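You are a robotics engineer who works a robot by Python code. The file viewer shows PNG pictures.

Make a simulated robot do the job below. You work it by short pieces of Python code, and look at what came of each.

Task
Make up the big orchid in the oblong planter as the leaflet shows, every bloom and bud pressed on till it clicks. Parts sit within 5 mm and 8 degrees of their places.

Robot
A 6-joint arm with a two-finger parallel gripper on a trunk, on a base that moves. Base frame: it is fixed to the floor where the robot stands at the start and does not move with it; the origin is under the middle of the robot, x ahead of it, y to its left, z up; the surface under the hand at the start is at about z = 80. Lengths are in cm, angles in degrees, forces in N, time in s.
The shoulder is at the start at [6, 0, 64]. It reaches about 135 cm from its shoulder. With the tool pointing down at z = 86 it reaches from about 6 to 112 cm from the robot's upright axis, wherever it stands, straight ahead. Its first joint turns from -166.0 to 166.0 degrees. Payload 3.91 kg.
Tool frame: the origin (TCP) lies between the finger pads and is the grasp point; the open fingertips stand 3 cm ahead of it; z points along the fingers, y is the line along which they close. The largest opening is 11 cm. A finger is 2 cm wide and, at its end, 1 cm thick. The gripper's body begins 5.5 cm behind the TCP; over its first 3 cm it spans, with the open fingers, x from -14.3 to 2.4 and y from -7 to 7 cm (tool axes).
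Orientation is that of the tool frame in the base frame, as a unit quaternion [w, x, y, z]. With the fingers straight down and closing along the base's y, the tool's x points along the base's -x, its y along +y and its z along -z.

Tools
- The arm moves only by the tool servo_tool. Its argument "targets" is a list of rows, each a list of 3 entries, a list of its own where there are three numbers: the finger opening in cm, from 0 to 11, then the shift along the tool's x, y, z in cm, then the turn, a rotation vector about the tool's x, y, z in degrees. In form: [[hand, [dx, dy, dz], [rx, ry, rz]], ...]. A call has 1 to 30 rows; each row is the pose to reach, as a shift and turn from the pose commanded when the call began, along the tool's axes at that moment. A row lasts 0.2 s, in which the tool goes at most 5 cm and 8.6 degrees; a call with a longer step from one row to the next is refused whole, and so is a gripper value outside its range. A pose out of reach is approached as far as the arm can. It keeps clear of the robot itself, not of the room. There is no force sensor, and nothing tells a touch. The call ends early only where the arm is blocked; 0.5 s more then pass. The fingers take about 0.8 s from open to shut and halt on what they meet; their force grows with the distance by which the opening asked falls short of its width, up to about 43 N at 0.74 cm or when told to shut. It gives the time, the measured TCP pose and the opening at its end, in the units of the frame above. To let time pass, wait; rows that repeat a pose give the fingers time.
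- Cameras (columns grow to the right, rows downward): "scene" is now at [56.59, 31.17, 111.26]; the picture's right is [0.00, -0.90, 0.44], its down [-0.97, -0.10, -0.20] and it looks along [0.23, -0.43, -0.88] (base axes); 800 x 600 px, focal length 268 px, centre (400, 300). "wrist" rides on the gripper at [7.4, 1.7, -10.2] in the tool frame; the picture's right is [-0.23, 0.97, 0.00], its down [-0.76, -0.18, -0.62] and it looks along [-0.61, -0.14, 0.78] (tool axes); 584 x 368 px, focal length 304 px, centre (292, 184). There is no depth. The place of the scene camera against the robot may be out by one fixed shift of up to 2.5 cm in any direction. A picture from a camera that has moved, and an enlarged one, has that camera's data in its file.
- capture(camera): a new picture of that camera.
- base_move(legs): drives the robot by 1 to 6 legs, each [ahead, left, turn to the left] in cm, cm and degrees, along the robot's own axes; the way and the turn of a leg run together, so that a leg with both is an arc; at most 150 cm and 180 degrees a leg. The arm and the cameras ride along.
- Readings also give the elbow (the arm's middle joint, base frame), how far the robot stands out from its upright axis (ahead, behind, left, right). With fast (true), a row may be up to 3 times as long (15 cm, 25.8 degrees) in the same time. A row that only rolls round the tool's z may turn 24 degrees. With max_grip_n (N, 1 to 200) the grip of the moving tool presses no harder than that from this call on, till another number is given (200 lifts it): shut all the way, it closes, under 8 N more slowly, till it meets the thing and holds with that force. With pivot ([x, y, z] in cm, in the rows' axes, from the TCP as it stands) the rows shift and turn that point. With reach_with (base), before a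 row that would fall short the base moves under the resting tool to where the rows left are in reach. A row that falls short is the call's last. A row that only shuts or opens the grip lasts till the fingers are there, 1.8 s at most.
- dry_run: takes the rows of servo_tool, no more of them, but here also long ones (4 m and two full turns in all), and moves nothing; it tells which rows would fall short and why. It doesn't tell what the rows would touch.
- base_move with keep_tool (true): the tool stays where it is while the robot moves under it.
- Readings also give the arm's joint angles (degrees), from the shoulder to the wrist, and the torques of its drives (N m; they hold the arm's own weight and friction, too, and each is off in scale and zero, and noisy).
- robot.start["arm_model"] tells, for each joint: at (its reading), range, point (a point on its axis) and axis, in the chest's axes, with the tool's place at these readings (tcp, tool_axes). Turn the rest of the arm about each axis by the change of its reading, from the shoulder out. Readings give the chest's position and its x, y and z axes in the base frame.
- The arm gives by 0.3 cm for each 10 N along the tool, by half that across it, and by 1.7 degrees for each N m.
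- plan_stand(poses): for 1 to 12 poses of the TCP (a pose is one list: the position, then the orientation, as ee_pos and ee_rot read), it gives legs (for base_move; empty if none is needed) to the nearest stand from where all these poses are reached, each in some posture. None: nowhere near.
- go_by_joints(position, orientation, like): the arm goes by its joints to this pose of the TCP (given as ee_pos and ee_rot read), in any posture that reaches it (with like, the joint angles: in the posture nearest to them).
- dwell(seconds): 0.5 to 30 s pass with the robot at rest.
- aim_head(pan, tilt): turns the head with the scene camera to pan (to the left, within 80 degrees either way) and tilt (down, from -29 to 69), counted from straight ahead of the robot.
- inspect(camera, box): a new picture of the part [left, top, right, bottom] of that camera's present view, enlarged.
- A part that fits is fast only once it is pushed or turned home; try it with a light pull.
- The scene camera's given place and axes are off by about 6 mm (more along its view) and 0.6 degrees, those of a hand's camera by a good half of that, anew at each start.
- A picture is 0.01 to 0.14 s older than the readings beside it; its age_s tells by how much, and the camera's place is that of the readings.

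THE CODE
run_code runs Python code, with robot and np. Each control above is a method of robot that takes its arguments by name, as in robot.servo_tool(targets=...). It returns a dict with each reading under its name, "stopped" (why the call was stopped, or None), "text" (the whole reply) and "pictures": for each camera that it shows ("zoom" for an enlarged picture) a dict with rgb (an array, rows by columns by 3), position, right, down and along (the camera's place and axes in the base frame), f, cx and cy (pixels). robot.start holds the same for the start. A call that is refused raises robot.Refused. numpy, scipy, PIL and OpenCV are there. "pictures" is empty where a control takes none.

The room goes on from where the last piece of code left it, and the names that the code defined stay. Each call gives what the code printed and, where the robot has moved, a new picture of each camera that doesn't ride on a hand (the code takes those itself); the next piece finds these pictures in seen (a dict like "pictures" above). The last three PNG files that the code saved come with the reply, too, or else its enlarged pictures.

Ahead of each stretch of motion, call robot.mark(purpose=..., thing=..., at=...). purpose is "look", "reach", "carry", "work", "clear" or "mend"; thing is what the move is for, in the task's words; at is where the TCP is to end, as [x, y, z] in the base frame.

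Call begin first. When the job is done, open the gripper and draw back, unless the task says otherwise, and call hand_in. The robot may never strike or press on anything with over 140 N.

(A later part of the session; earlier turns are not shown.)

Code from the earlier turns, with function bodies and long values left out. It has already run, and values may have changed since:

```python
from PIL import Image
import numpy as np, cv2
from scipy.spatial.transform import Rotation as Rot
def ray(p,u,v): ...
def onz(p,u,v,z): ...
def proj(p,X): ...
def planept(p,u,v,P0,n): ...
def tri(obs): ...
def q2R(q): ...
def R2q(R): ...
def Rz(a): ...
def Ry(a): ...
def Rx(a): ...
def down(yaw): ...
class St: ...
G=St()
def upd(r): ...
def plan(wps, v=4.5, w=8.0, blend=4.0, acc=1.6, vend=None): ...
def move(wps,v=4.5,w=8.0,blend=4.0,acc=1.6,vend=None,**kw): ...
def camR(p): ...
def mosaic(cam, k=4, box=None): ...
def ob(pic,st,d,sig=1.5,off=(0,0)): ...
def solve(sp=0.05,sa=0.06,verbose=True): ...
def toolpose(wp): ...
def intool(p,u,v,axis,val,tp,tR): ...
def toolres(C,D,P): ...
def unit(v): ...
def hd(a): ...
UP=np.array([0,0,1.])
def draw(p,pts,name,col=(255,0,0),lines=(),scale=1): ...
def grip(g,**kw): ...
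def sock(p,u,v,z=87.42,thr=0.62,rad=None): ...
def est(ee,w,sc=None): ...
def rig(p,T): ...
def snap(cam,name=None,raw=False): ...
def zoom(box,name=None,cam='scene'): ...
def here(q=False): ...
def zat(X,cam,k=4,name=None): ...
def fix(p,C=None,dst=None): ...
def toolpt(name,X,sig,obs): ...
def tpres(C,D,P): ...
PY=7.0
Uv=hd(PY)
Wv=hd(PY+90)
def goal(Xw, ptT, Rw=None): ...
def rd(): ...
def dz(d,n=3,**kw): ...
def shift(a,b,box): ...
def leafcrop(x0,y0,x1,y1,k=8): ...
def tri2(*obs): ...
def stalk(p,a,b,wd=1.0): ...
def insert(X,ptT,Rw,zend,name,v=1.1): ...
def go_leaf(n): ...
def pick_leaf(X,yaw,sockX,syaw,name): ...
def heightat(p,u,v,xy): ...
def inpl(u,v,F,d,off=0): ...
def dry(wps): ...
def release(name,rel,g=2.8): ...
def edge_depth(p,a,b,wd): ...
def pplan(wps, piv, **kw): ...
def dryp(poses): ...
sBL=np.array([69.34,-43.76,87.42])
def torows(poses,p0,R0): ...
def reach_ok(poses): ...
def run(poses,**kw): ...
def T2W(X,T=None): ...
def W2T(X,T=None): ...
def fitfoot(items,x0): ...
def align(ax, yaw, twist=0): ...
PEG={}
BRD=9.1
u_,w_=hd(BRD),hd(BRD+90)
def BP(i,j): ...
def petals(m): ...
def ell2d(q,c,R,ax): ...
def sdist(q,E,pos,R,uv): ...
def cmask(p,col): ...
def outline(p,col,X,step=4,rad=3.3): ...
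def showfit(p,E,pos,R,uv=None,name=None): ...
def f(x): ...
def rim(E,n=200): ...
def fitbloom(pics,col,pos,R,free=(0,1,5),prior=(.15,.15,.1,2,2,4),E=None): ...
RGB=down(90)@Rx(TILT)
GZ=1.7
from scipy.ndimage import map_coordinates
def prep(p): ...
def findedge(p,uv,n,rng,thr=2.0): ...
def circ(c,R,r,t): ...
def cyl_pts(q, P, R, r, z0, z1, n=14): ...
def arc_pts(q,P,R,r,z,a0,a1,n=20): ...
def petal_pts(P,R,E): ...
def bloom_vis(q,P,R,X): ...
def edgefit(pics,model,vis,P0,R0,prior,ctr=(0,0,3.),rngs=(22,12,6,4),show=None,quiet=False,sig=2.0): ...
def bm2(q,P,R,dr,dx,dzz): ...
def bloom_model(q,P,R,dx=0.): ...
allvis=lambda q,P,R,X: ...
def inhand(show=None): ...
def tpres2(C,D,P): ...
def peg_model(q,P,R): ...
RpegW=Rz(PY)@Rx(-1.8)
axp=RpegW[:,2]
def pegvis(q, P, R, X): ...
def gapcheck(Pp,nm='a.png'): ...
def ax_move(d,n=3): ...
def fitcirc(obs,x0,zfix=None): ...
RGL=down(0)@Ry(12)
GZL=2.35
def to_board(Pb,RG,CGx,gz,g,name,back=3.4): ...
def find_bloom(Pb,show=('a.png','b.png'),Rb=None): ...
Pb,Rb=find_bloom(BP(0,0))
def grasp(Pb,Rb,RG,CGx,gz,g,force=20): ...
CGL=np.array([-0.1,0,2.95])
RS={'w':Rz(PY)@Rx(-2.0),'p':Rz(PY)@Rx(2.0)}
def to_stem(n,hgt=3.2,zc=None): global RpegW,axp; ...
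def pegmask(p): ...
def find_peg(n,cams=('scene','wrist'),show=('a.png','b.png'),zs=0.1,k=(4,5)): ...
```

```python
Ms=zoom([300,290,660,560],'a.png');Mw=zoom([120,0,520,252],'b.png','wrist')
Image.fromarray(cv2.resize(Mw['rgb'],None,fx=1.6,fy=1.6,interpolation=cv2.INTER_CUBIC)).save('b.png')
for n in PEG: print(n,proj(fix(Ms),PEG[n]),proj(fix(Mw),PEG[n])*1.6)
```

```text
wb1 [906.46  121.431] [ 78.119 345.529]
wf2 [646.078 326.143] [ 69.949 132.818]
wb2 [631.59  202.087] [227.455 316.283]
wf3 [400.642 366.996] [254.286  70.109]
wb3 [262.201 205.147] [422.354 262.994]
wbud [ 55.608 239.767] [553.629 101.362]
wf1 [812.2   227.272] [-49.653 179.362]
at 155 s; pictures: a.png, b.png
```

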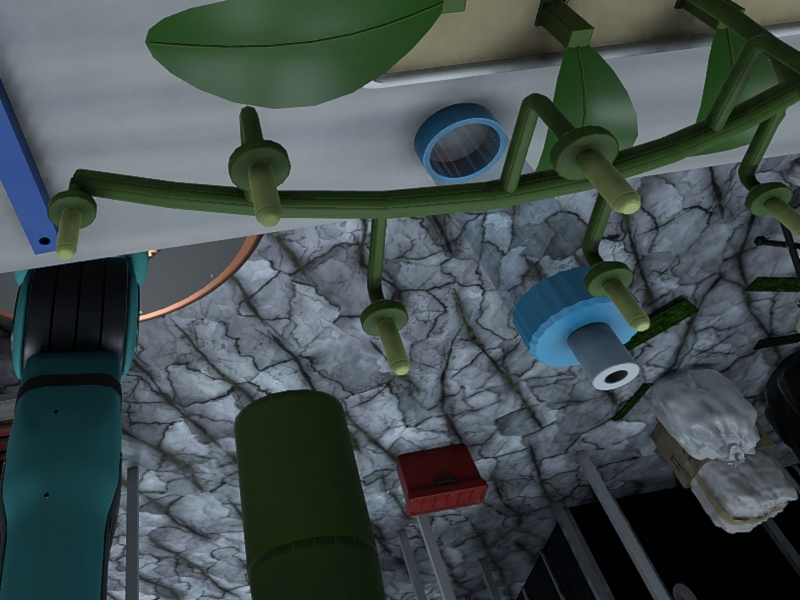

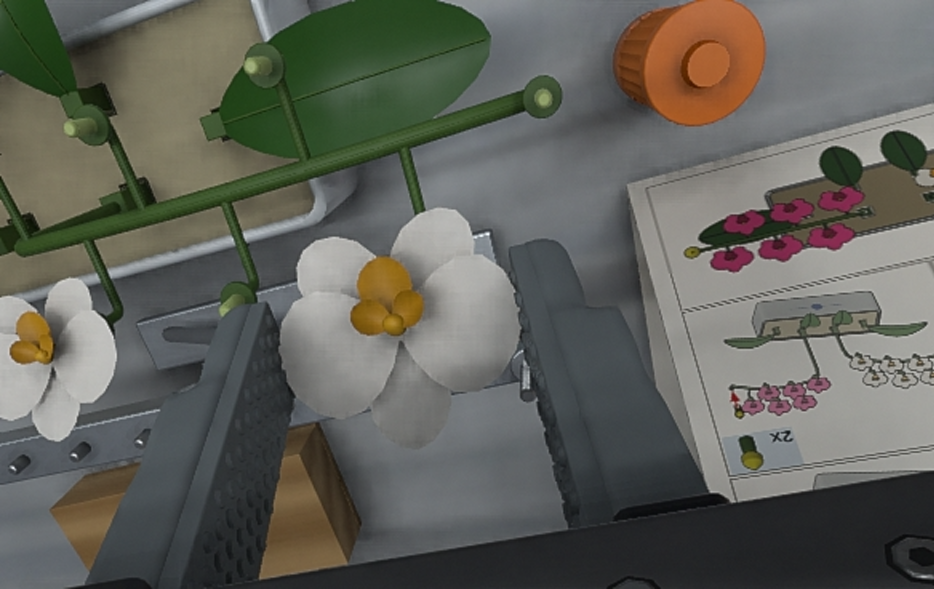

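```python
cur={}
for n,a,b in[('wbud',(65,254),(543,99)),('wb2',(630,204),(225,309)),('wf3',(401,368),(251,67)),('wf2',(641,324),(70,129))]:
    X,e=tri2((Ms,*a),(Mw,b[0]/1.6,b[1]/1.6));cur[n]=X;print(n,X,e,Rz(-PY)@(X-PEG[n]))
def rigid(Aq,Bq):
    a,b=np.mean(Aq,0),np.mean(Bq,0);R=Rot.align_vectors(Bq-b,Aq-a)[0].as_matrix();return R,b-R@a
foot=sBL-UP*2
Aq=np.array([PEG[n] for n in cur]+[foot]);Bq=np.array(list(cur.values())+[foot])
R_,t_=rigid(Aq,Bq);print(Rot.from_matrix(Rz(-PY)@R_@Rz(PY)).as_rotvec(degrees=True),Bq-(Aq@R_.T+t_))
for n in list(PEG): PEG[n]=cur.get(n,R_@PEG[n]+t_)
print(PEG['wb3'],onz(fix(Ms),268,218,PEG['wb3'][2]))
RS['w']=Rz(PY+1.0)@Rx(-1.7);RpegW=RS['w'];axp=RpegW[:,2]
X=onz(fix(Ms),268,218,PEG['wb3'][2]);a=zat(X-UP*.5,'scene',6)
Pp,R,d=edgefit([a],peg_model,pegvis,X,RpegW,(.1,.1,.05,.4,.4,.01),ctr=(0,0,0),rngs=(8,5,4),show=['a.png'],sig=1.5);print(Pp,RpegW.T@(Pp-T2W(G.bp)))
```

```text
wbud [ 66.985 -23.866 100.858] [0.03, 0.03] [-0.144 -0.229  0.288]
wb2 [ 70.847 -33.006 103.681] [0.03, 0.03] [-0.177 -0.073 -0.109]
wf3 [ 65.046 -30.91  102.794] [0.02, 0.02] [-0.09  -0.043 -0.019]
wf2 [ 65.695 -36.408 102.688] [0.01, 0.01] [-0.095 -0.006 -0.107]
[ 0.491 -0.399  0.005] [[-0.013 -0.148  0.189]
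 [-0.047  0.032 -0.145]
 [ 0.03   0.063 -0.039]
 [ 0.02   0.099 -0.079]
 [ 0.011 -0.046  0.075]]
[ 70.283 -27.485 102.972] [ 70.19  -27.465 102.972]
fit [ 0.116 -0.014  0.176 -0.087  0.67   0.   ] n [(44, 45)] med px 0.6
[ 70.306 -27.458 103.149] [-0.019 -0.245 -2.834]
at 155 s; pictures: a.png
```

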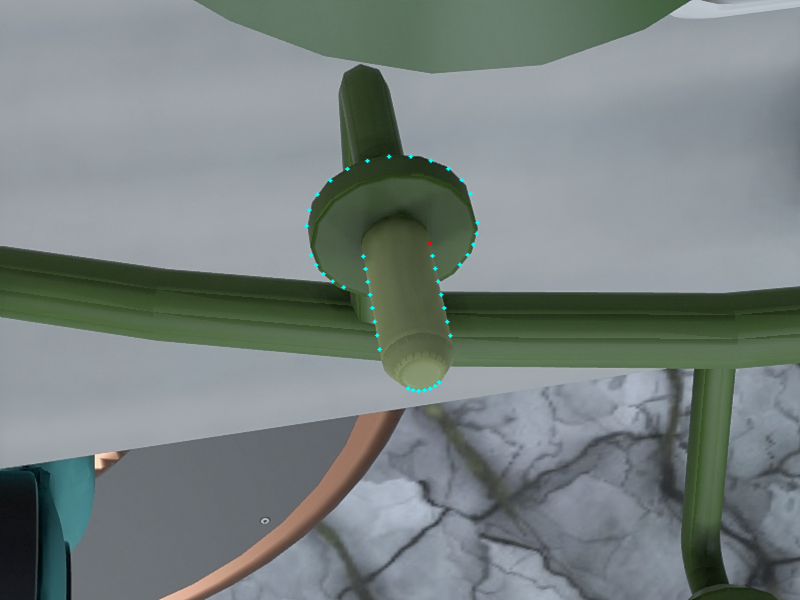

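```python
def near_peg(n,Pp,force=None,hgt=0.45,zs=0.06):
    PEG[n]=Pp.copy()
    p,R=goal(Pp+hgt*axp,G.bp,RpegW@G.bR.T)
    kw=dict(max_grip_n=force) if force else {}
    move([(p,R,0)],v=1.5,**kw);here();inhand()
    a=zat(Pp-UP*0.3,'scene',4)
    P2,R2,d=edgefit([a],peg_model,pegvis,Pp,RpegW,(.15,.15,zs,.5,.5,.01),ctr=(0,0,0),rngs=(24,12,6,4),show=['a.png'],sig=1.5)
    print('peg rel tube',RpegW.T@(P2-T2W(G.bp)));return P2
RS['w']=Rz(PY)@Rx(-1.8);RpegW=RS['w'];axp=RpegW[:,2]
P2=near_peg('wb3',Pp-[0.03,0,0.05])
```

```text
t 156.1 pos [ 70.63 -27.1  108.57] err [-0.223  0.084  0.203] rot err [ 0.365 -0.044 -0.059] gap 4.75
station 57 tool [ 70.683 -27.101 108.66 ] off cmd [-0.171  0.084  0.294] rot [ 0.294 -0.026  0.041]
fit [ 0.004 -0.    -0.001 -0.001  0.088  0.076  0.024] n [(48, 145), (83, 87)] med px 0.5
tube in tool [-0.595  0.255  5.055] world tilt/yaw [-1.711 -0.052  0.061]
fit [-0.019  0.04  -0.002  0.522  1.258 -0.   ] n [(44, 45)] med px 0.6
peg rel tube [-0.033  0.058 -0.494]
at 156 s; pictures: scene, a.png
```

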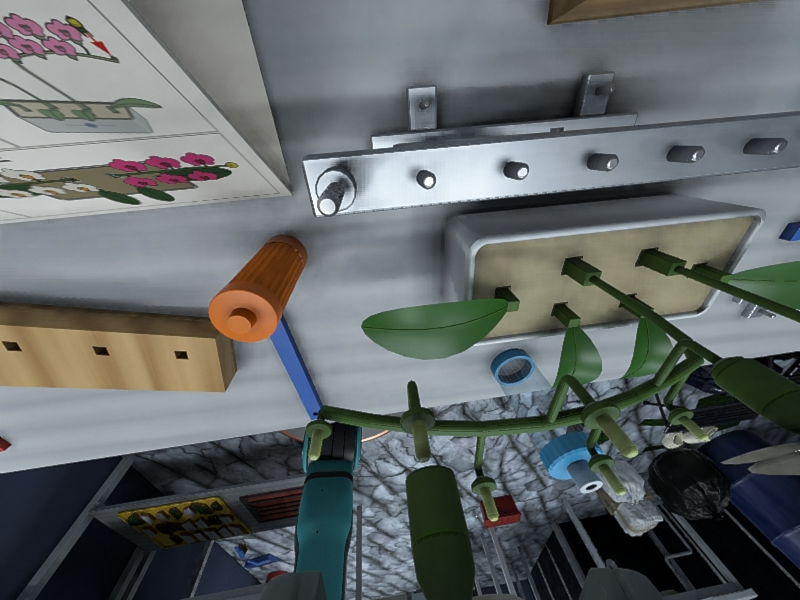

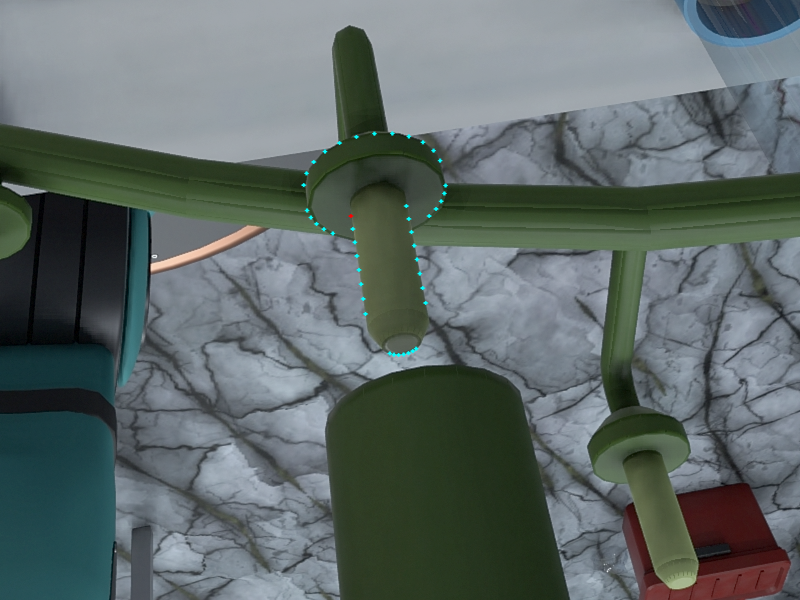

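```python
def collar_zoom(nm=None):
    P=T2W(G.bp);return zat(P+UP*0.15,'scene',6,nm)
def press_on(P2,name,over=0.45):
    robot.mark(purpose='work',thing=name,at=list(G.tp-UP*1.6))
    rel=P2-T2W(G.bp);lat=rel-axp*(rel@axp);p0=G.p+lat;D=-(rel@axp)+1.12
    G.ez0=G.e[2];G.tq0=np.array(G.last['joint torques'])
    run([(p0-axp*t,G.R,0) for t in(0.15,0.5,0.9,1.3,D,D+over*0.6,D+over)]);here(True)
    print('press: give %.2f  elbow torque change %.1f'%(G.e[2]-G.ez0,G.last['joint torques'][3]-G.tq0[3]),'rot',Rot.from_matrix(G.tR@G.R.T).as_rotvec(degrees=True),'lat',G.e[:2])
    inhand();G.Za=collar_zoom('a.png')
press_on(P2,'white bloom')
```

```text
t 157.8 pos [ 70.71 -26.97 106.95] err [-0.111  0.225  0.648] rot err [ 0.361  0.07  -0.067] gap 4.75
press: give 0.33  elbow torque change 4.5 rot [ 0.393  0.023 -0.074] lat [-0.152  0.179]
fit [ 0.021  0.004  0.003 -0.018  0.355 -0.1    0.009] n [(48, 145), (86, 87)] med px 0.6
tube in tool [-0.597  0.259  5.052] world tilt/yaw [-1.625  0.34  -0.158]
at 158 s; pictures: scene, a.png
```

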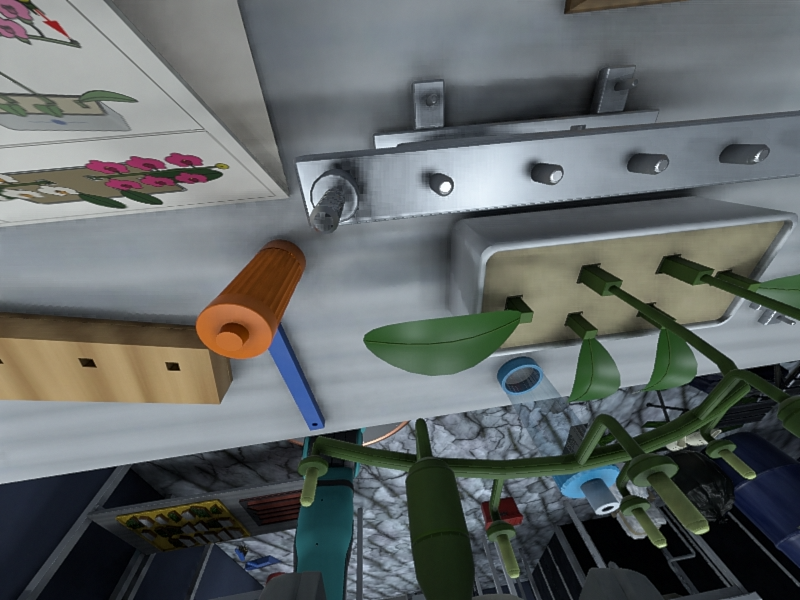

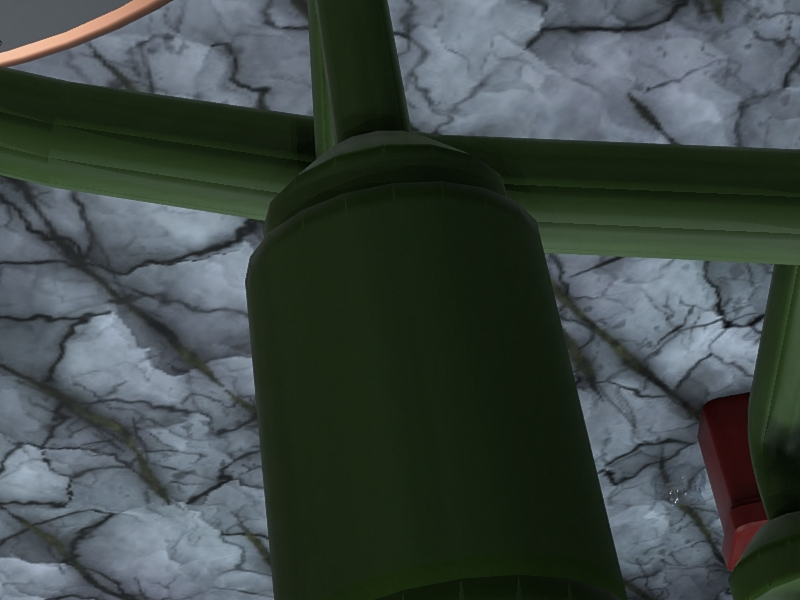

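```python
def pull_test(up=0.9,pre=0.0):
    p0=G.p.copy();rows=[(p0-axp*pre,G.R,0)]*2 if pre else []
    run(rows+[(p0+axp*up*t,G.R,0) for t in(0.35,0.7,1)]);here(True)
    print('pull: give %.2f  elbow torque change %.1f'%(G.e[2]-G.ez0,G.last['joint torques'][3]-G.tq0[3]))
    Zb=collar_zoom()
    P=T2W(G.bp)
    def crop(z):
        u,v=proj(fix(z),T2W(G.bp,z['ee']));u=int(np.clip(u,200,600));v=int(np.clip(v-60,200,400));return z['rgb'][v-200:v+200,u-200:u+200]
    Image.fromarray(np.clip(255*(np.hstack([crop(G.Za),crop(Zb)])/255.)**0.65,0,255).astype(np.uint8)).save('a.png')
pull_test(0.85,0.15)
```

```text
t 159.3 pos [ 70.68 -27.08 107.4 ] err [-0.138  0.089  0.249] rot err [ 0.475  0.073 -0.078] gap 4.75
pull: give 0.02  elbow torque change -1.9
at 159 s; pictures: scene, a.png
```

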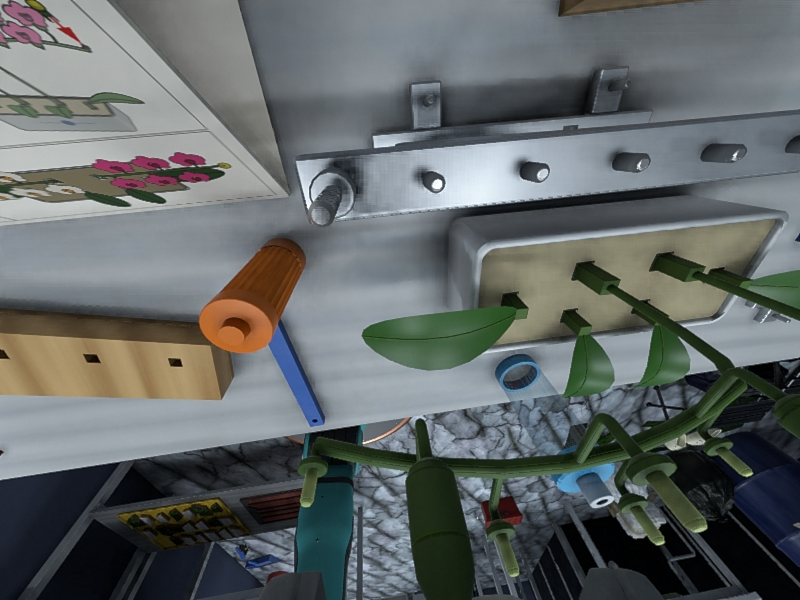

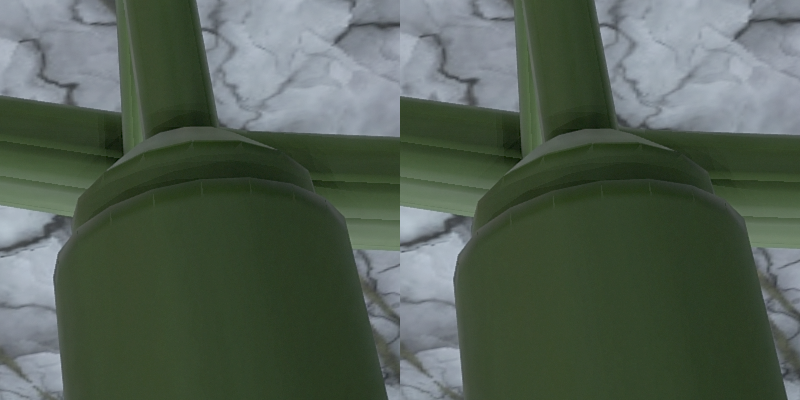

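```python
def let_go(name,down_=0.6,extra=0.7):
    p0=G.p.copy();run([(p0-axp*down_*t,G.R,0) for t in(0.5,1)])
    robot.mark(purpose='clear',thing=name,at=list(G.tp+UP*5))
    run([(G.p+axp*0.1,G.R,G.last['finger_gap']+extra)])
let_go('white bloom')
RGL=down(0)@Ry(10)
to_board(BP(0,1),RGL,CGL,2.4,5.25,'white bloom')
Pb,Rb=find_bloom(BP(0,1)+UP*0.1,show=(None,'b.png'));print(Pb-BP(0,1))
```

```text
t 160.2 pos [ 70.75 -27.13 106.92] err [-0.07   0.057  0.368] rot err [ 0.35   0.063 -0.18 ] gap 4.75
t 161.2 pos [ 70.67 -27.24 107.03] err [-0.15  -0.056  0.378] rot err [ 0.35   0.063 -0.18 ] gap 5.47
22 every row is in reach
t 166.9 pos [52.34 38.95 89.35] err [0.143 0.054 0.238] rot err [-0.115  0.005  0.122] gap 5.27
station 60 tool [52.275 38.99  89.432] off cmd [0.078 0.094 0.32 ] rot [-0.111  0.007  0.043]
fit [-0.22  -0.004 -0.03   0.112 -1.601 -0.089  0.178] n [(107, 135), (89, 89)] med px 0.7
[-0.135 -0.02   0.071]
at 167 s; pictures: scene, b.png
```

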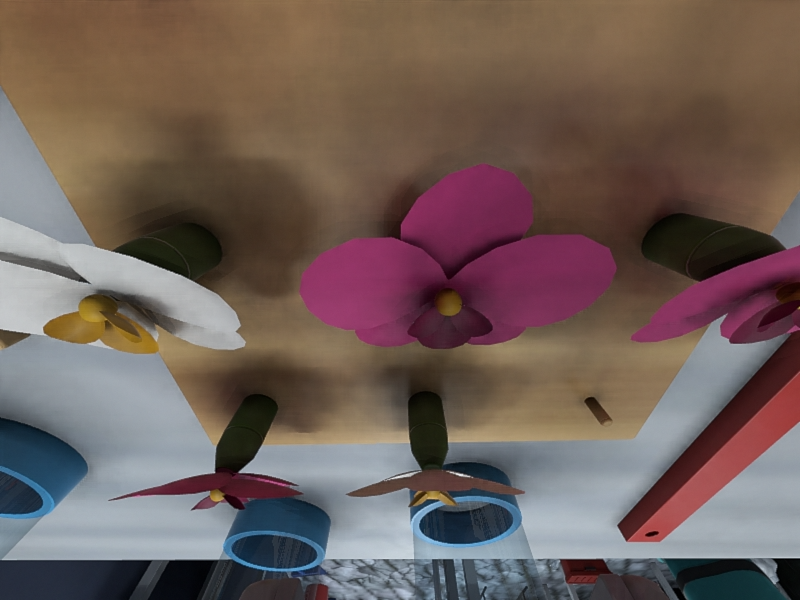

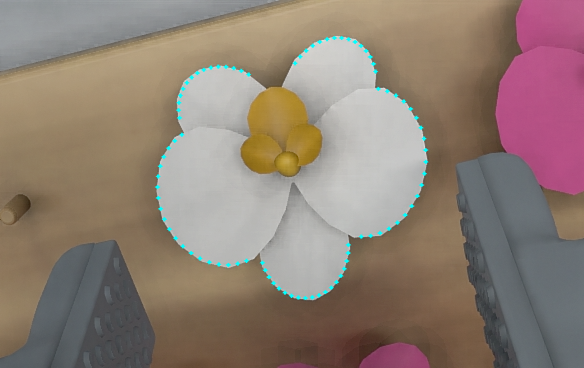

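```python
grasp(Pb,Rb,RGL,CGL,2.1,5.2)
robot.mark(purpose='carry',thing='white bloom',at=[65.6,-30.7,106.6])
move([(G.p+UP*2,None,None),(G.p+UP*7+u_*1.2,None,None)],v=3);here()
inhand([None,'b.png'])
```

```text
t 168.1 pos [51.36 38.65 86.39] err [ 0.11  -0.03   0.571] rot err [ 0.181  0.159 -0.24 ] gap 5.27
t 169.2 pos [51.29 38.72 86.35] err [0.04  0.04  0.531] rot err [ 0.048  0.263 -0.345] gap 4.79
station 61 tool [51.376 38.764 86.338] off cmd [0.127 0.084 0.519] rot [ 0.003  0.219 -0.319]
grip centre in tool [0.004 0.009 2.304] gap 4.79
t 170.6 pos [52.45 39.11 93.48] err [0.016 0.24  0.661] rot err [ 0.162  0.272 -0.354] gap 4.79
station 62 tool [52.389 39.11  93.41 ] off cmd [-0.046  0.24   0.591] rot [ 0.032  0.244 -0.291]
fit [ 0.113 -0.014  0.116  2.982 -0.121  0.443  0.013] n [(48, 146), (87, 87)] med px 0.5
tube in tool [-0.711  0.145  5.051] world tilt/yaw [ 3.016 -0.048  2.478]
at 171 s; pictures: scene, b.png
```

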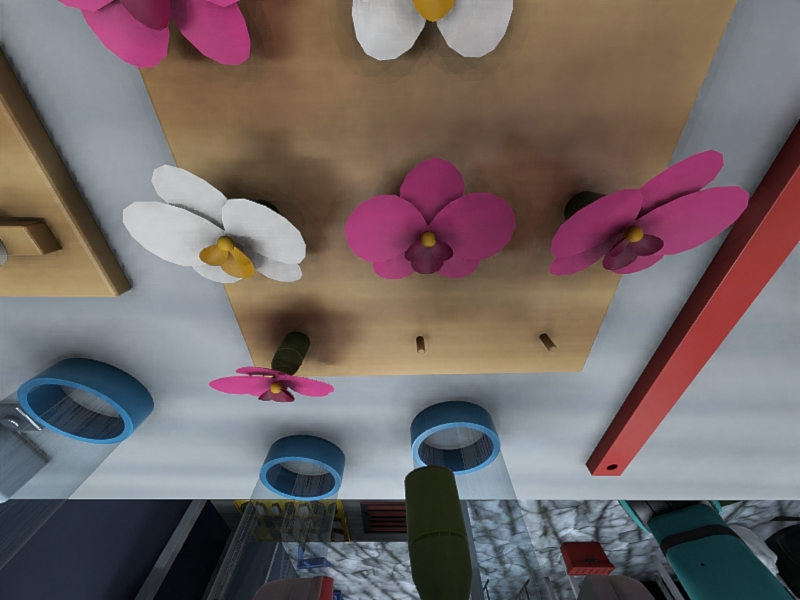

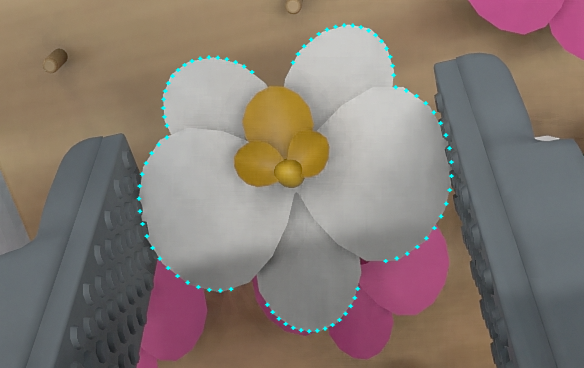

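```python
def find_peg(n,cams=('scene','wrist'),show=('a.png','b.png'),zs=0.08,k=(5,6),ru=0.6,rw=0.4):
    X=PEG[n];pics=[zat(X-UP*.5,c,kk) for c,kk in zip(cams,k)]
    info=[]
    for p in pics:
        q=fix(p);g=prep(p);gx=cv2.Sobel(g,cv2.CV_32F,1,0)/8;gy=cv2.Sobel(g,cv2.CV_32F,0,1)/8
        Xm,Tm=peg_model(q,X,RpegW);v=pegvis(q,X,RpegW,Xm)
        uv=proj(q,Xm);t=proj(q,Xm+0.01*Tm)-uv;nn=np.stack([t[:,1],-t[:,0]],1);nn/=np.linalg.norm(nn,axis=1)[:,None]
        info.append((q,cv2.GaussianBlur(gx,(0,0),1.5),cv2.GaussianBlur(gy,(0,0),1.5),cv2.GaussianBlur(pegmask(p).astype(np.float32),(0,0),2),Xm[v]-X,nn[v]))
    best=[]
    du,dw,dz_=np.meshgrid(np.arange(-ru,ru+.01,0.025),np.arange(-rw,rw+.01,0.025),[-0.1,0,0.1]);D=du.reshape(-1,1)*Uv+dw.reshape(-1,1)*Wv+dz_.reshape(-1,1)*UP
    sc=np.zeros(len(D))
    for q,gx,gy,pm,Xr,nn in info:
        if len(Xr)<12: continue
        uv=proj(q,X+D[:,None]+Xr[None]);iu=np.clip(uv[...,0].astype(int),0,gx.shape[1]-1);iv=np.clip(uv[...,1].astype(int),0,gx.shape[0]-1)
        gg=np.linalg.norm(gx[iv,iu]*nn[None,:,:1]+gy[iv,iu]*nn[None,:,1:],axis=2);sc+=np.minimum(gg,5).mean(1)
        uv=proj(q,X+D[:,None]-np.linspace(0.05,1,8)[None,:,None]*axp);sc+=1.5*pm[np.clip(uv[...,1].astype(int),0,gx.shape[0]-1),np.clip(uv[...,0].astype(int),0,gx.shape[1]-1)].mean(1)
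    i=sc.argmax();print('coarse',round(sc[i],2),Rz(-PY)@D[i])
    P,R,d=edgefit(pics,peg_model,pegvis,X+D[i],RpegW,(.12,.12,zs,.3,.3,.01),ctr=(0,0,0),rngs=(8,5,4),show=list(show),sig=1.5)
    print('peg',P,'moved',P-X,'rel tube',RpegW.T@(P-T2W(G.bp)));return P
to_stem('wf3',hgt=2.6,zc=114)
inhand()
Pp=find_peg('wf3')
```

```text
21 every row is in reach
t 176.2 pos [ 65.03 -30.59 110.32] err [-0.256 -0.049  0.195] rot err [0.352 0.134 0.059] gap 4.79
station 63 tool [ 65.109 -30.553 110.398] off cmd [-0.177 -0.011  0.273] rot [0.431 0.145 0.033]
fit [ 0.011 -0.002 -0.     0.084  0.157 -0.042  0.014] n [(48, 146), (80, 87)] med px 0.5
tube in tool [-0.714  0.148  5.051] world tilt/yaw [-1.271  0.248 -0.01 ]
coarse 4.93 [0.05 0.05 0.1 ]
fit [ 0.027 -0.009  0.016 -0.089  0.659  0.   ] n [(45, 45), (0, 0)] med px 0.4
peg [ 65.118 -30.859 102.91 ] moved [0.072 0.051 0.116] rel tube [ 0.18  -0.008 -2.395]
at 176 s; pictures: scene, a.png, b.png
```

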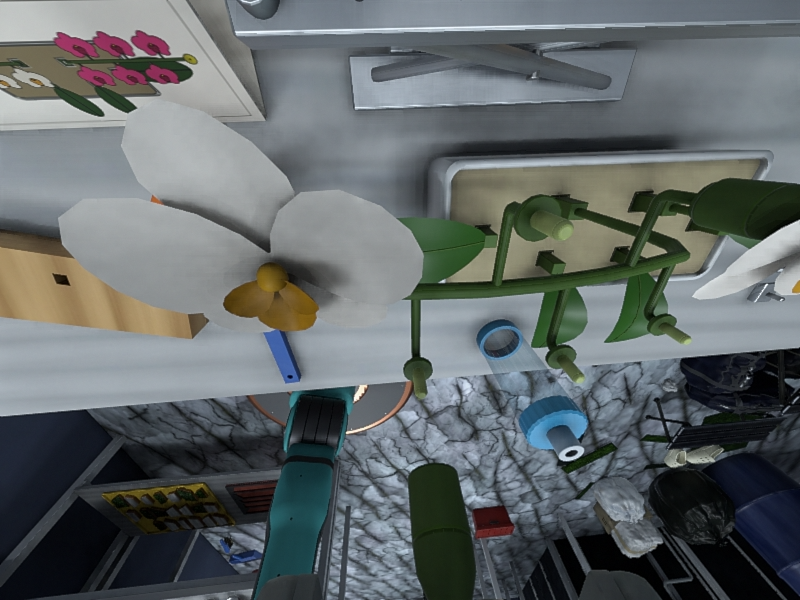

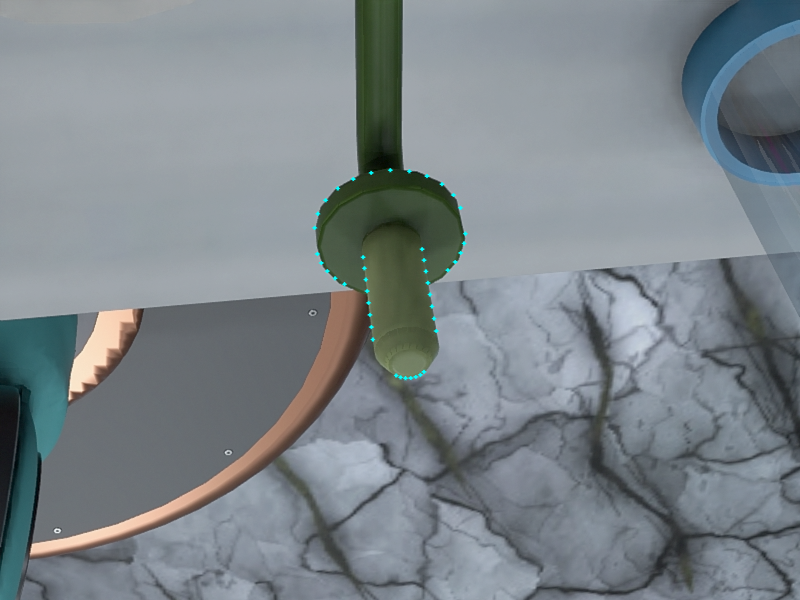

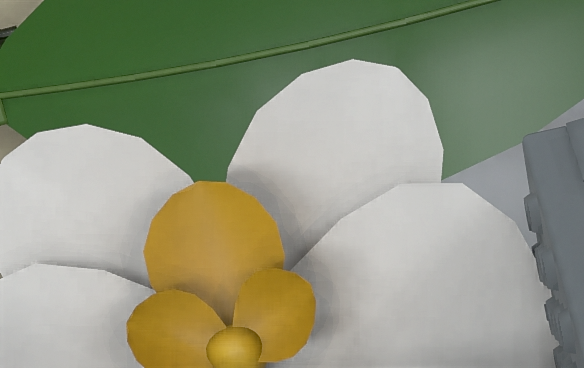

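```python
P2=near_peg('wf3',Pp)
rel=RpegW.T@(P2-T2W(G.bp))
if np.hypot(rel[0],rel[1])<0.2 and -0.8<rel[2]<-0.2:
    press_on(P2,'white bloom',0.52)
```

```text
t 177.3 pos [ 65.41 -30.32 108.41] err [-0.035  0.224  0.23 ] rot err [0.181 0.068 0.121] gap 4.79
station 64 tool [ 65.346 -30.371 108.345] off cmd [-0.1    0.173  0.165] rot [ 0.185 -0.003  0.057]
fit [-0.001  0.001 -0.004 -0.039  0.137 -0.011  0.015] n [(48, 146), (85, 87)] med px 0.5
tube in tool [-0.707  0.147  5.056] world tilt/yaw [-2.101  0.02   0.007]
fit [ 0.026  0.049 -0.12  -0.242  4.093  0.   ] n [(38, 38)] med px 0.4
peg rel tube [-0.076 -0.103 -0.464]
t 178.8 pos [ 65.45 -30.55 106.69] err [0.059 0.17  0.61 ] rot err [ 0.606  0.308 -0.157] gap 4.79
press: give 0.53  elbow torque change 3.5 rot [ 0.479  0.251 -0.075] lat [-0.049  0.195]
fit [0.009 0.001 0.003 0.045 0.163 0.039 0.003] n [(47, 146), (82, 87)] med px 0.5
tube in tool [-0.707  0.15   5.053] world tilt/yaw [-1.733  0.402 -0.084]
at 179 s; pictures: scene, a.png
```

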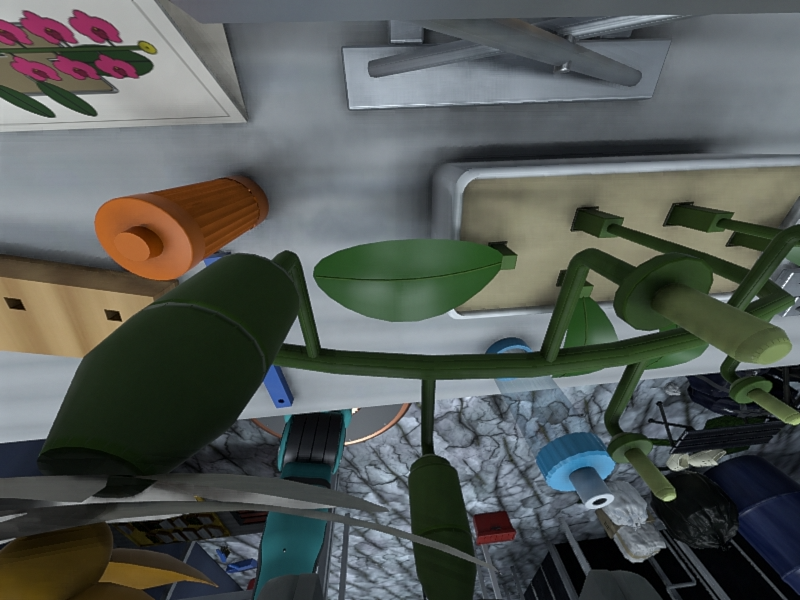

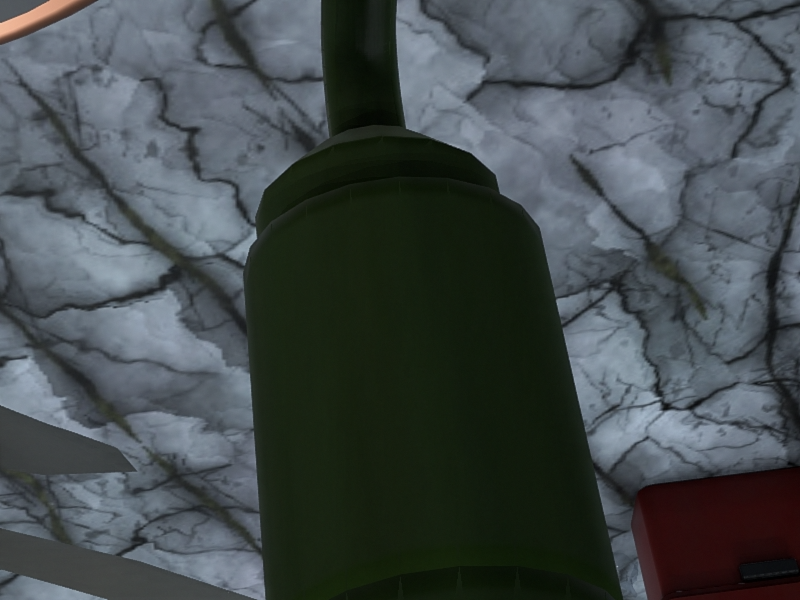

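```python
pull_test(0.85,0.1)
```

```text
t 180.2 pos [ 65.43 -30.71 107.18] err [ 0.042 -0.016  0.25 ] rot err [ 0.735  0.205 -0.047] gap 4.79
pull: give 0.09  elbow torque change -1.0
at 180 s; pictures: scene, a.png
```

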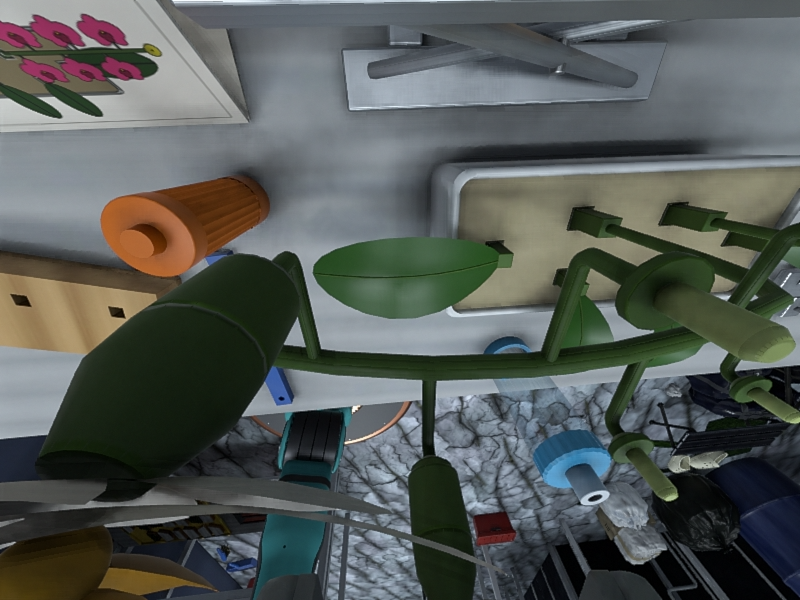

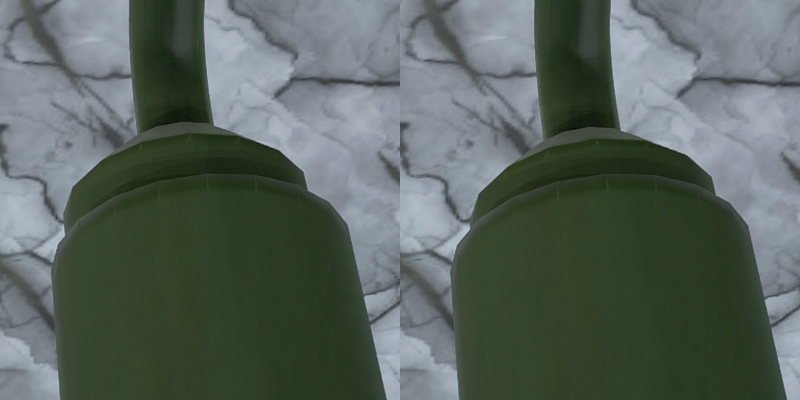

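```python
let_go('white bloom')
CG=np.array([-0.02,0,2.87])
to_board(BP(2,1),RGB,CG,GZ,4.7,'white bloom')
Pb,Rb=find_bloom(BP(2,1),show=('a.png','b.png'));print(Pb-BP(2,1))
```

```text
t 181.0 pos [ 65.37 -30.44 106.8 ] err [-0.02   0.273  0.47 ] rot err [ 0.513  0.08  -0.022] gap 4.79
t 181.7 pos [ 65.37 -30.49 106.76] err [-0.02   0.219  0.33 ] rot err [ 0.063 -0.057  0.022] gap 5.48
23 every row is in reach
t 187.6 pos [62.65 40.73 88.62] err [-0.001  0.16   0.277] rot err [ 0.266  0.177 -0.202] gap 4.7
station 67 tool [62.542 40.81  88.567] off cmd [-0.109  0.239  0.225] rot [ 0.244  0.198 -0.204]
fit [-0.029  0.135  0.115 -0.263 -0.072  0.108  0.063] n [(115, 127), (88, 88)] med px 0.5
[-0.044  0.115  0.115]
at 188 s; pictures: scene, a.png, b.png
```

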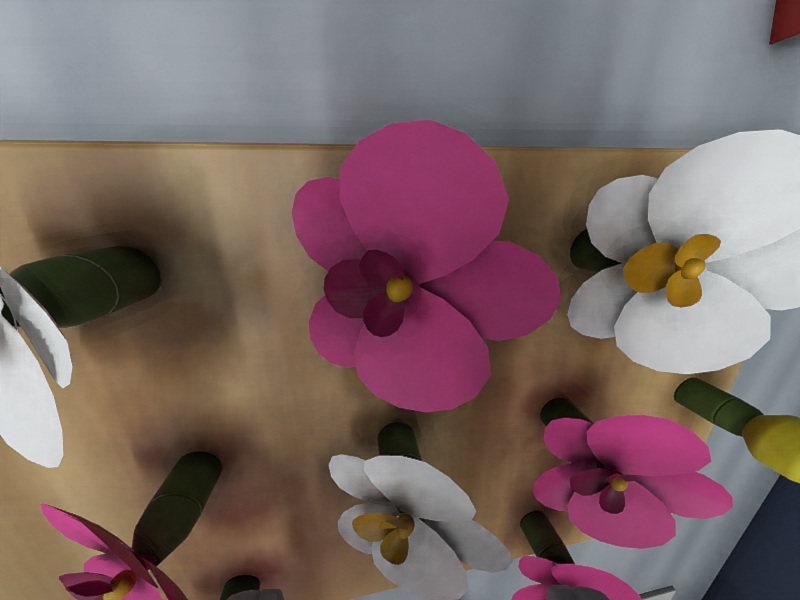

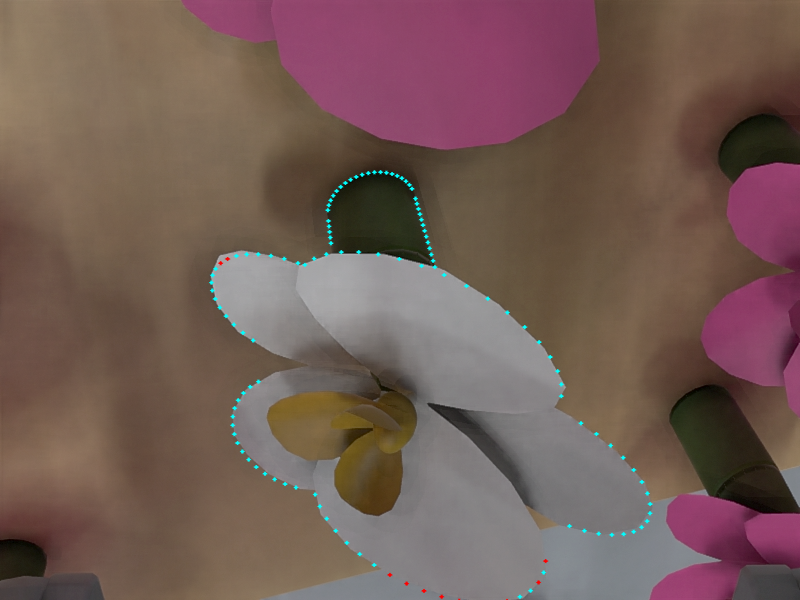

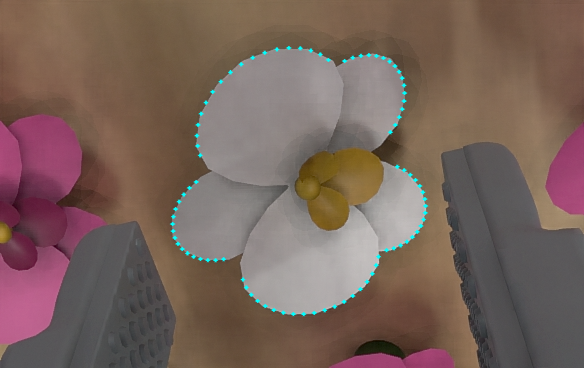

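```python
CG=np.array([-0.04,0,2.87])
def to_stem(n,hgt=3.2,zc=None,name=None):
    global RpegW,axp
    RpegW=RS[n[0]];axp=RpegW[:,2]
    Rw=RpegW@G.bR.T;pre=PEG[n]+axp*hgt-Rw@G.bp-np.array([-0.1,0.05,0.3])
    if name: robot.mark(purpose='carry',thing=name,at=list(pre-UP*(hgt+1)))
    zc=zc or max(pre[2]+2.5,114)
    wp=[(G.p+UP*4,None,None),(np.r_[G.p[:2]+[1.5,-2],100],None,None),(np.r_[63,10,110],None,None)]
    if n[0]=='p': wp+=[(np.r_[65,-25,116.5],None,None),(np.r_[pre[:2]+[-1,5],zc],Rw,None)]
    else: wp+=[(np.r_[pre[:2]+[-1,5],zc],Rw,None)]
    wp+=[(np.r_[pre[:2],zc-0.3],None,None),(pre,None,None)]
    ps=plan(wp,blend=2.5)
    if reach_ok(ps): run(ps);here()
grasp(Pb,Rb,RGB,CG,GZ,4.7,force=25)
to_stem('wb2',hgt=3.0,name='white bloom')
inhand()
Pp=find_peg('wb2')
```

```text
t 188.8 pos [63.09 40.57 85.99] err [-0.089  0.034  0.506] rot err [ 0.105 -0.231  0.016] gap 4.7
t 189.6 pos [63.09 40.6  86.  ] err [-0.089  0.064  0.516] rot err [-0.083  0.078  0.003] gap 4.18
station 68 tool [63.122 40.636 86.035] off cmd [-0.057  0.1    0.551] rot [-0.118  0.04  -0.069]
grip centre in tool [-0.159  0.088  2.015] gap 4.18
23 every row is in reach
t 195.4 pos [ 70.57 -32.9  111.42] err [-0.061  0.093  0.168] rot err [ 0.25   0.162 -0.144] gap 4.18
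station 69 tool [ 70.627 -32.995 111.425] off cmd [-0.005 -0.002  0.173] rot [ 0.293  0.126 -0.159]
fit [ 0.015  0.058  0.097 -0.328 -0.995  0.676  0.078] n [(49, 137), (83, 88)] med px 0.5
tube in tool [-0.218  0.468  4.764] world tilt/yaw [-1.823 -0.894  0.531]
coarse 11.74 [0.15  0.075 0.1  ]
fit [-0.012  0.027  0.046 -0.19   0.039 -0.   ] n [(45, 45), (45, 45)] med px 0.5
peg [ 70.972 -32.887 103.826] moved [0.125 0.12  0.145] rel tube [-0.01   0.092 -2.821]
at 195 s; pictures: scene, a.png, b.png
```

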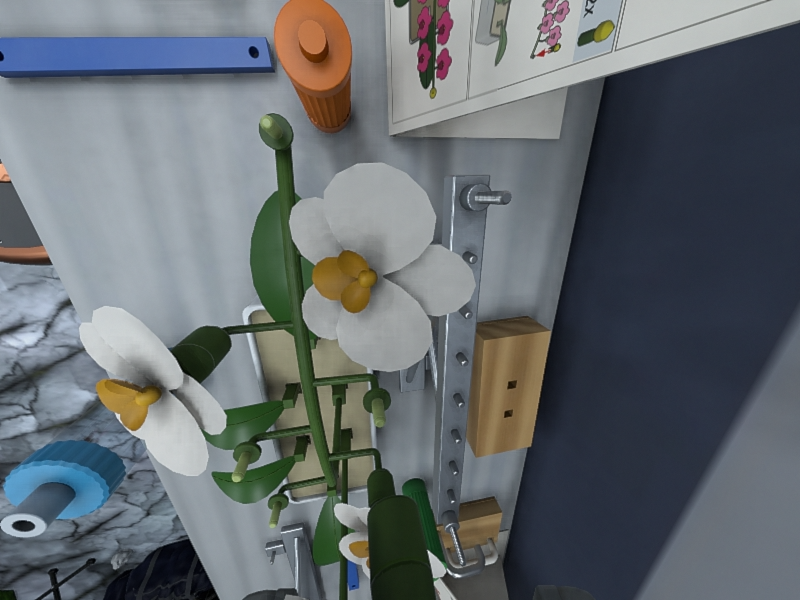

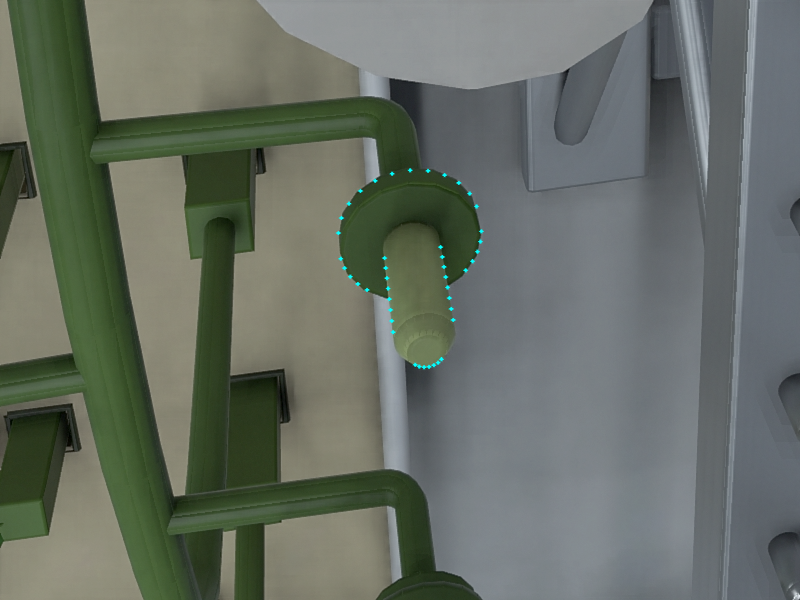

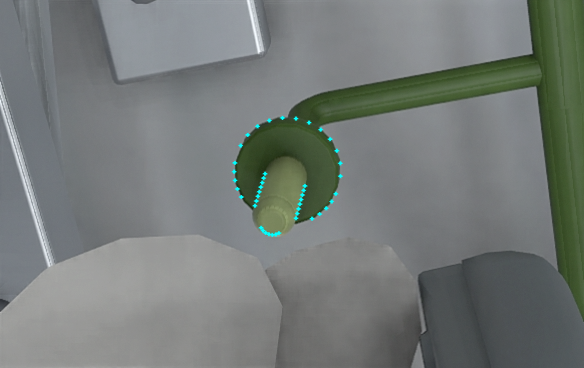

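```python
def near_peg(n,Pp,force=None,hgt=0.5,zs=0.05):
    PEG[n]=Pp.copy()
    p,R=goal(Pp+hgt*axp,G.bp,RpegW@G.bR.T)
    kw=dict(max_grip_n=force) if force else {}
    move([(p,R,0)],v=1.5,**kw);here();inhand()
    return find_peg(n,cams=('scene',),show=('b.png',),zs=zs,k=(4,),ru=0.3,rw=0.25)
def finish(n,Pp,name,over=0.62):
    P2=near_peg(n,Pp)
    rel=RpegW.T@(P2-T2W(G.bp))
    if np.hypot(rel[0],rel[1])<0.22 and -0.85<rel[2]<-0.15:
        press_on(P2,name,over);pull_test(over+0.33)
    else: print('NOT PRESSED',rel)
    return P2
P2=finish('wb2',Pp,'white bloom')
```

```text
t 196.5 pos [ 70.69 -32.88 109.28] err [-0.001  0.085  0.346] rot err [ 0.344 -0.078 -0.179] gap 4.18
station 70 tool [ 70.605 -32.845 109.277] off cmd [-0.086  0.12   0.343] rot [ 0.387 -0.084 -0.163]
fit [ 0.004 -0.004  0.004  0.14   0.117  0.236  0.073] n [(48, 137), (78, 88)] med px 0.5
tube in tool [-0.221  0.47   4.759] world tilt/yaw [-1.591 -0.096  0.231]
coarse 4.32 [ 0.025 -0.2   -0.1  ]
fit [ 0.002  0.149  0.114 -0.624  0.001 -0.   ] n [(33, 41)] med px 0.5
peg [ 71.004 -32.931 103.835] moved [ 0.033 -0.044  0.01 ] rel tube [ 0.077 -0.183 -0.671]
t 198.3 pos [ 70.66 -33.   107.34] err [-0.139  0.212  0.81 ] rot err [ 0.268 -0.163 -0.185] gap 4.18
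press: give 0.51  elbow torque change 9.4 rot [ 0.342 -0.192 -0.105] lat [-0.151  0.238]
fit [ 0.012 -0.008  0.013 -0.118  0.273 -0.033  0.056] n [(15, 133), (84, 86)] med px 0.6
tube in tool [-0.207  0.47   4.745] world tilt/yaw [-1.768  0.074  0.25 ]
t 199.3 pos [ 70.78 -33.28 107.85] err [-0.016 -0.097  0.371] rot err [ 0.183 -0.087 -0.192] gap 4.18
pull: give 0.05  elbow torque change -0.5
at 199 s; pictures: scene, b.png, a.png
```

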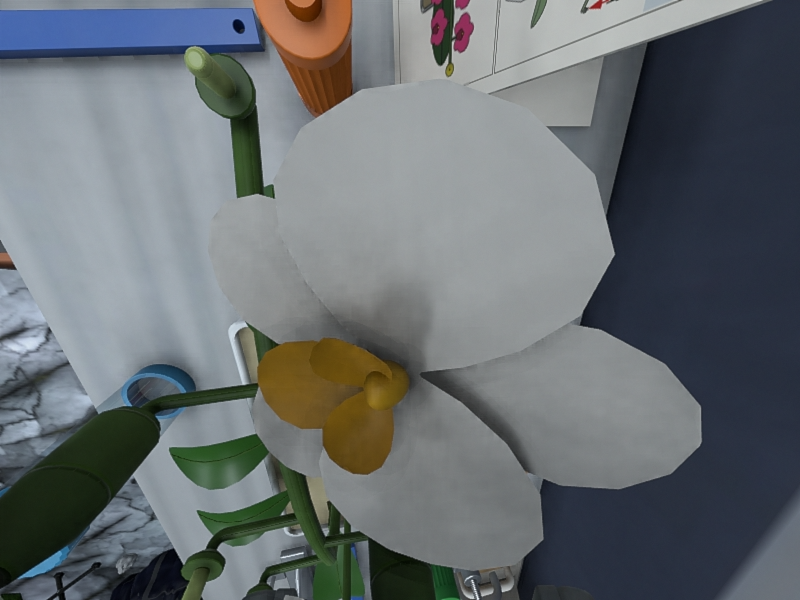

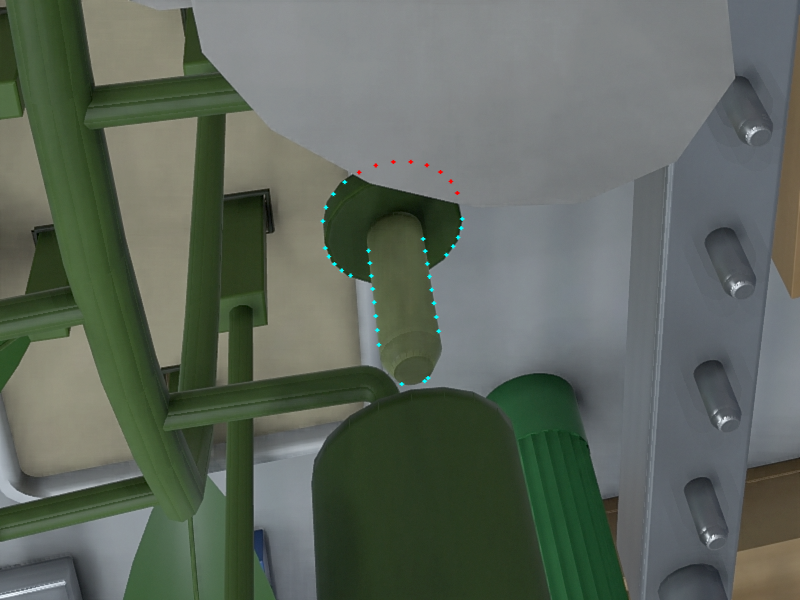

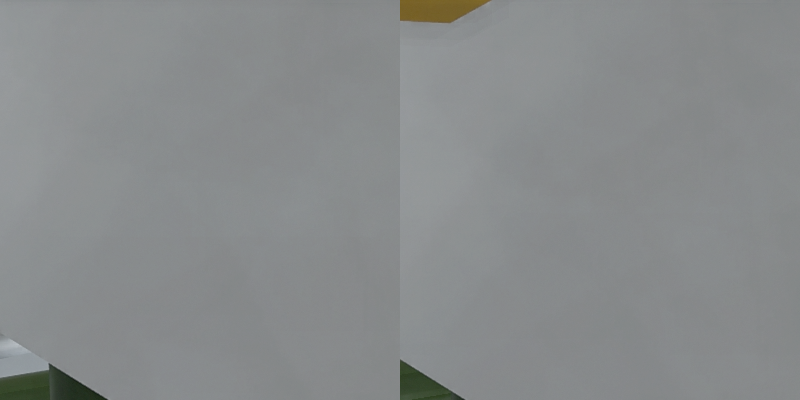

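```python
Mw=zoom([120,0,520,252],'b.png','wrist')
a=zat(PEG['wbud']-UP*.1,'scene',4);b=zat(PEG['wf2'],'scene',4);c=zat(PEG['wf2'],'wrist',5);d_=zat(PEG['wbud'],'wrist',5)
tb=T2W(G.bp);Rb_=G.tR@G.bR
print('tube',tb,'old collar',PEG['wb2']-axp*1.12)
for n,pics in(('wf2',[b,c]),('wbud',[a])):
    X=PEG[n]+tb-(PEG['wb2']-axp*1.12)
    P,R,d=edgefit(pics,peg_model,allvis,X,RpegW,(.2,.2,.15,.4,.4,.01),ctr=(0,0,0),rngs=(30,16,8,4),sig=1.5,show=['a.png' if n=='wf2' else None,None]);print(n,P-PEG[n])
```

```text
tube [ 71.02  -33.092 103.11 ] old collar [ 70.976 -32.922 102.706]
fit [ 0.089  0.159  0.059 -2.647 -0.046  0.   ] n [(30, 45), (45, 45)] med px 0.7
wf2 [0.113 0.    0.459]
fit [ 0.118  0.095  0.098 -0.088 -0.277 -0.   ] n [(43, 45)] med px 0.9
wbud [ 0.149 -0.058  0.5  ]
at 199 s; pictures: b.png, a.png
```

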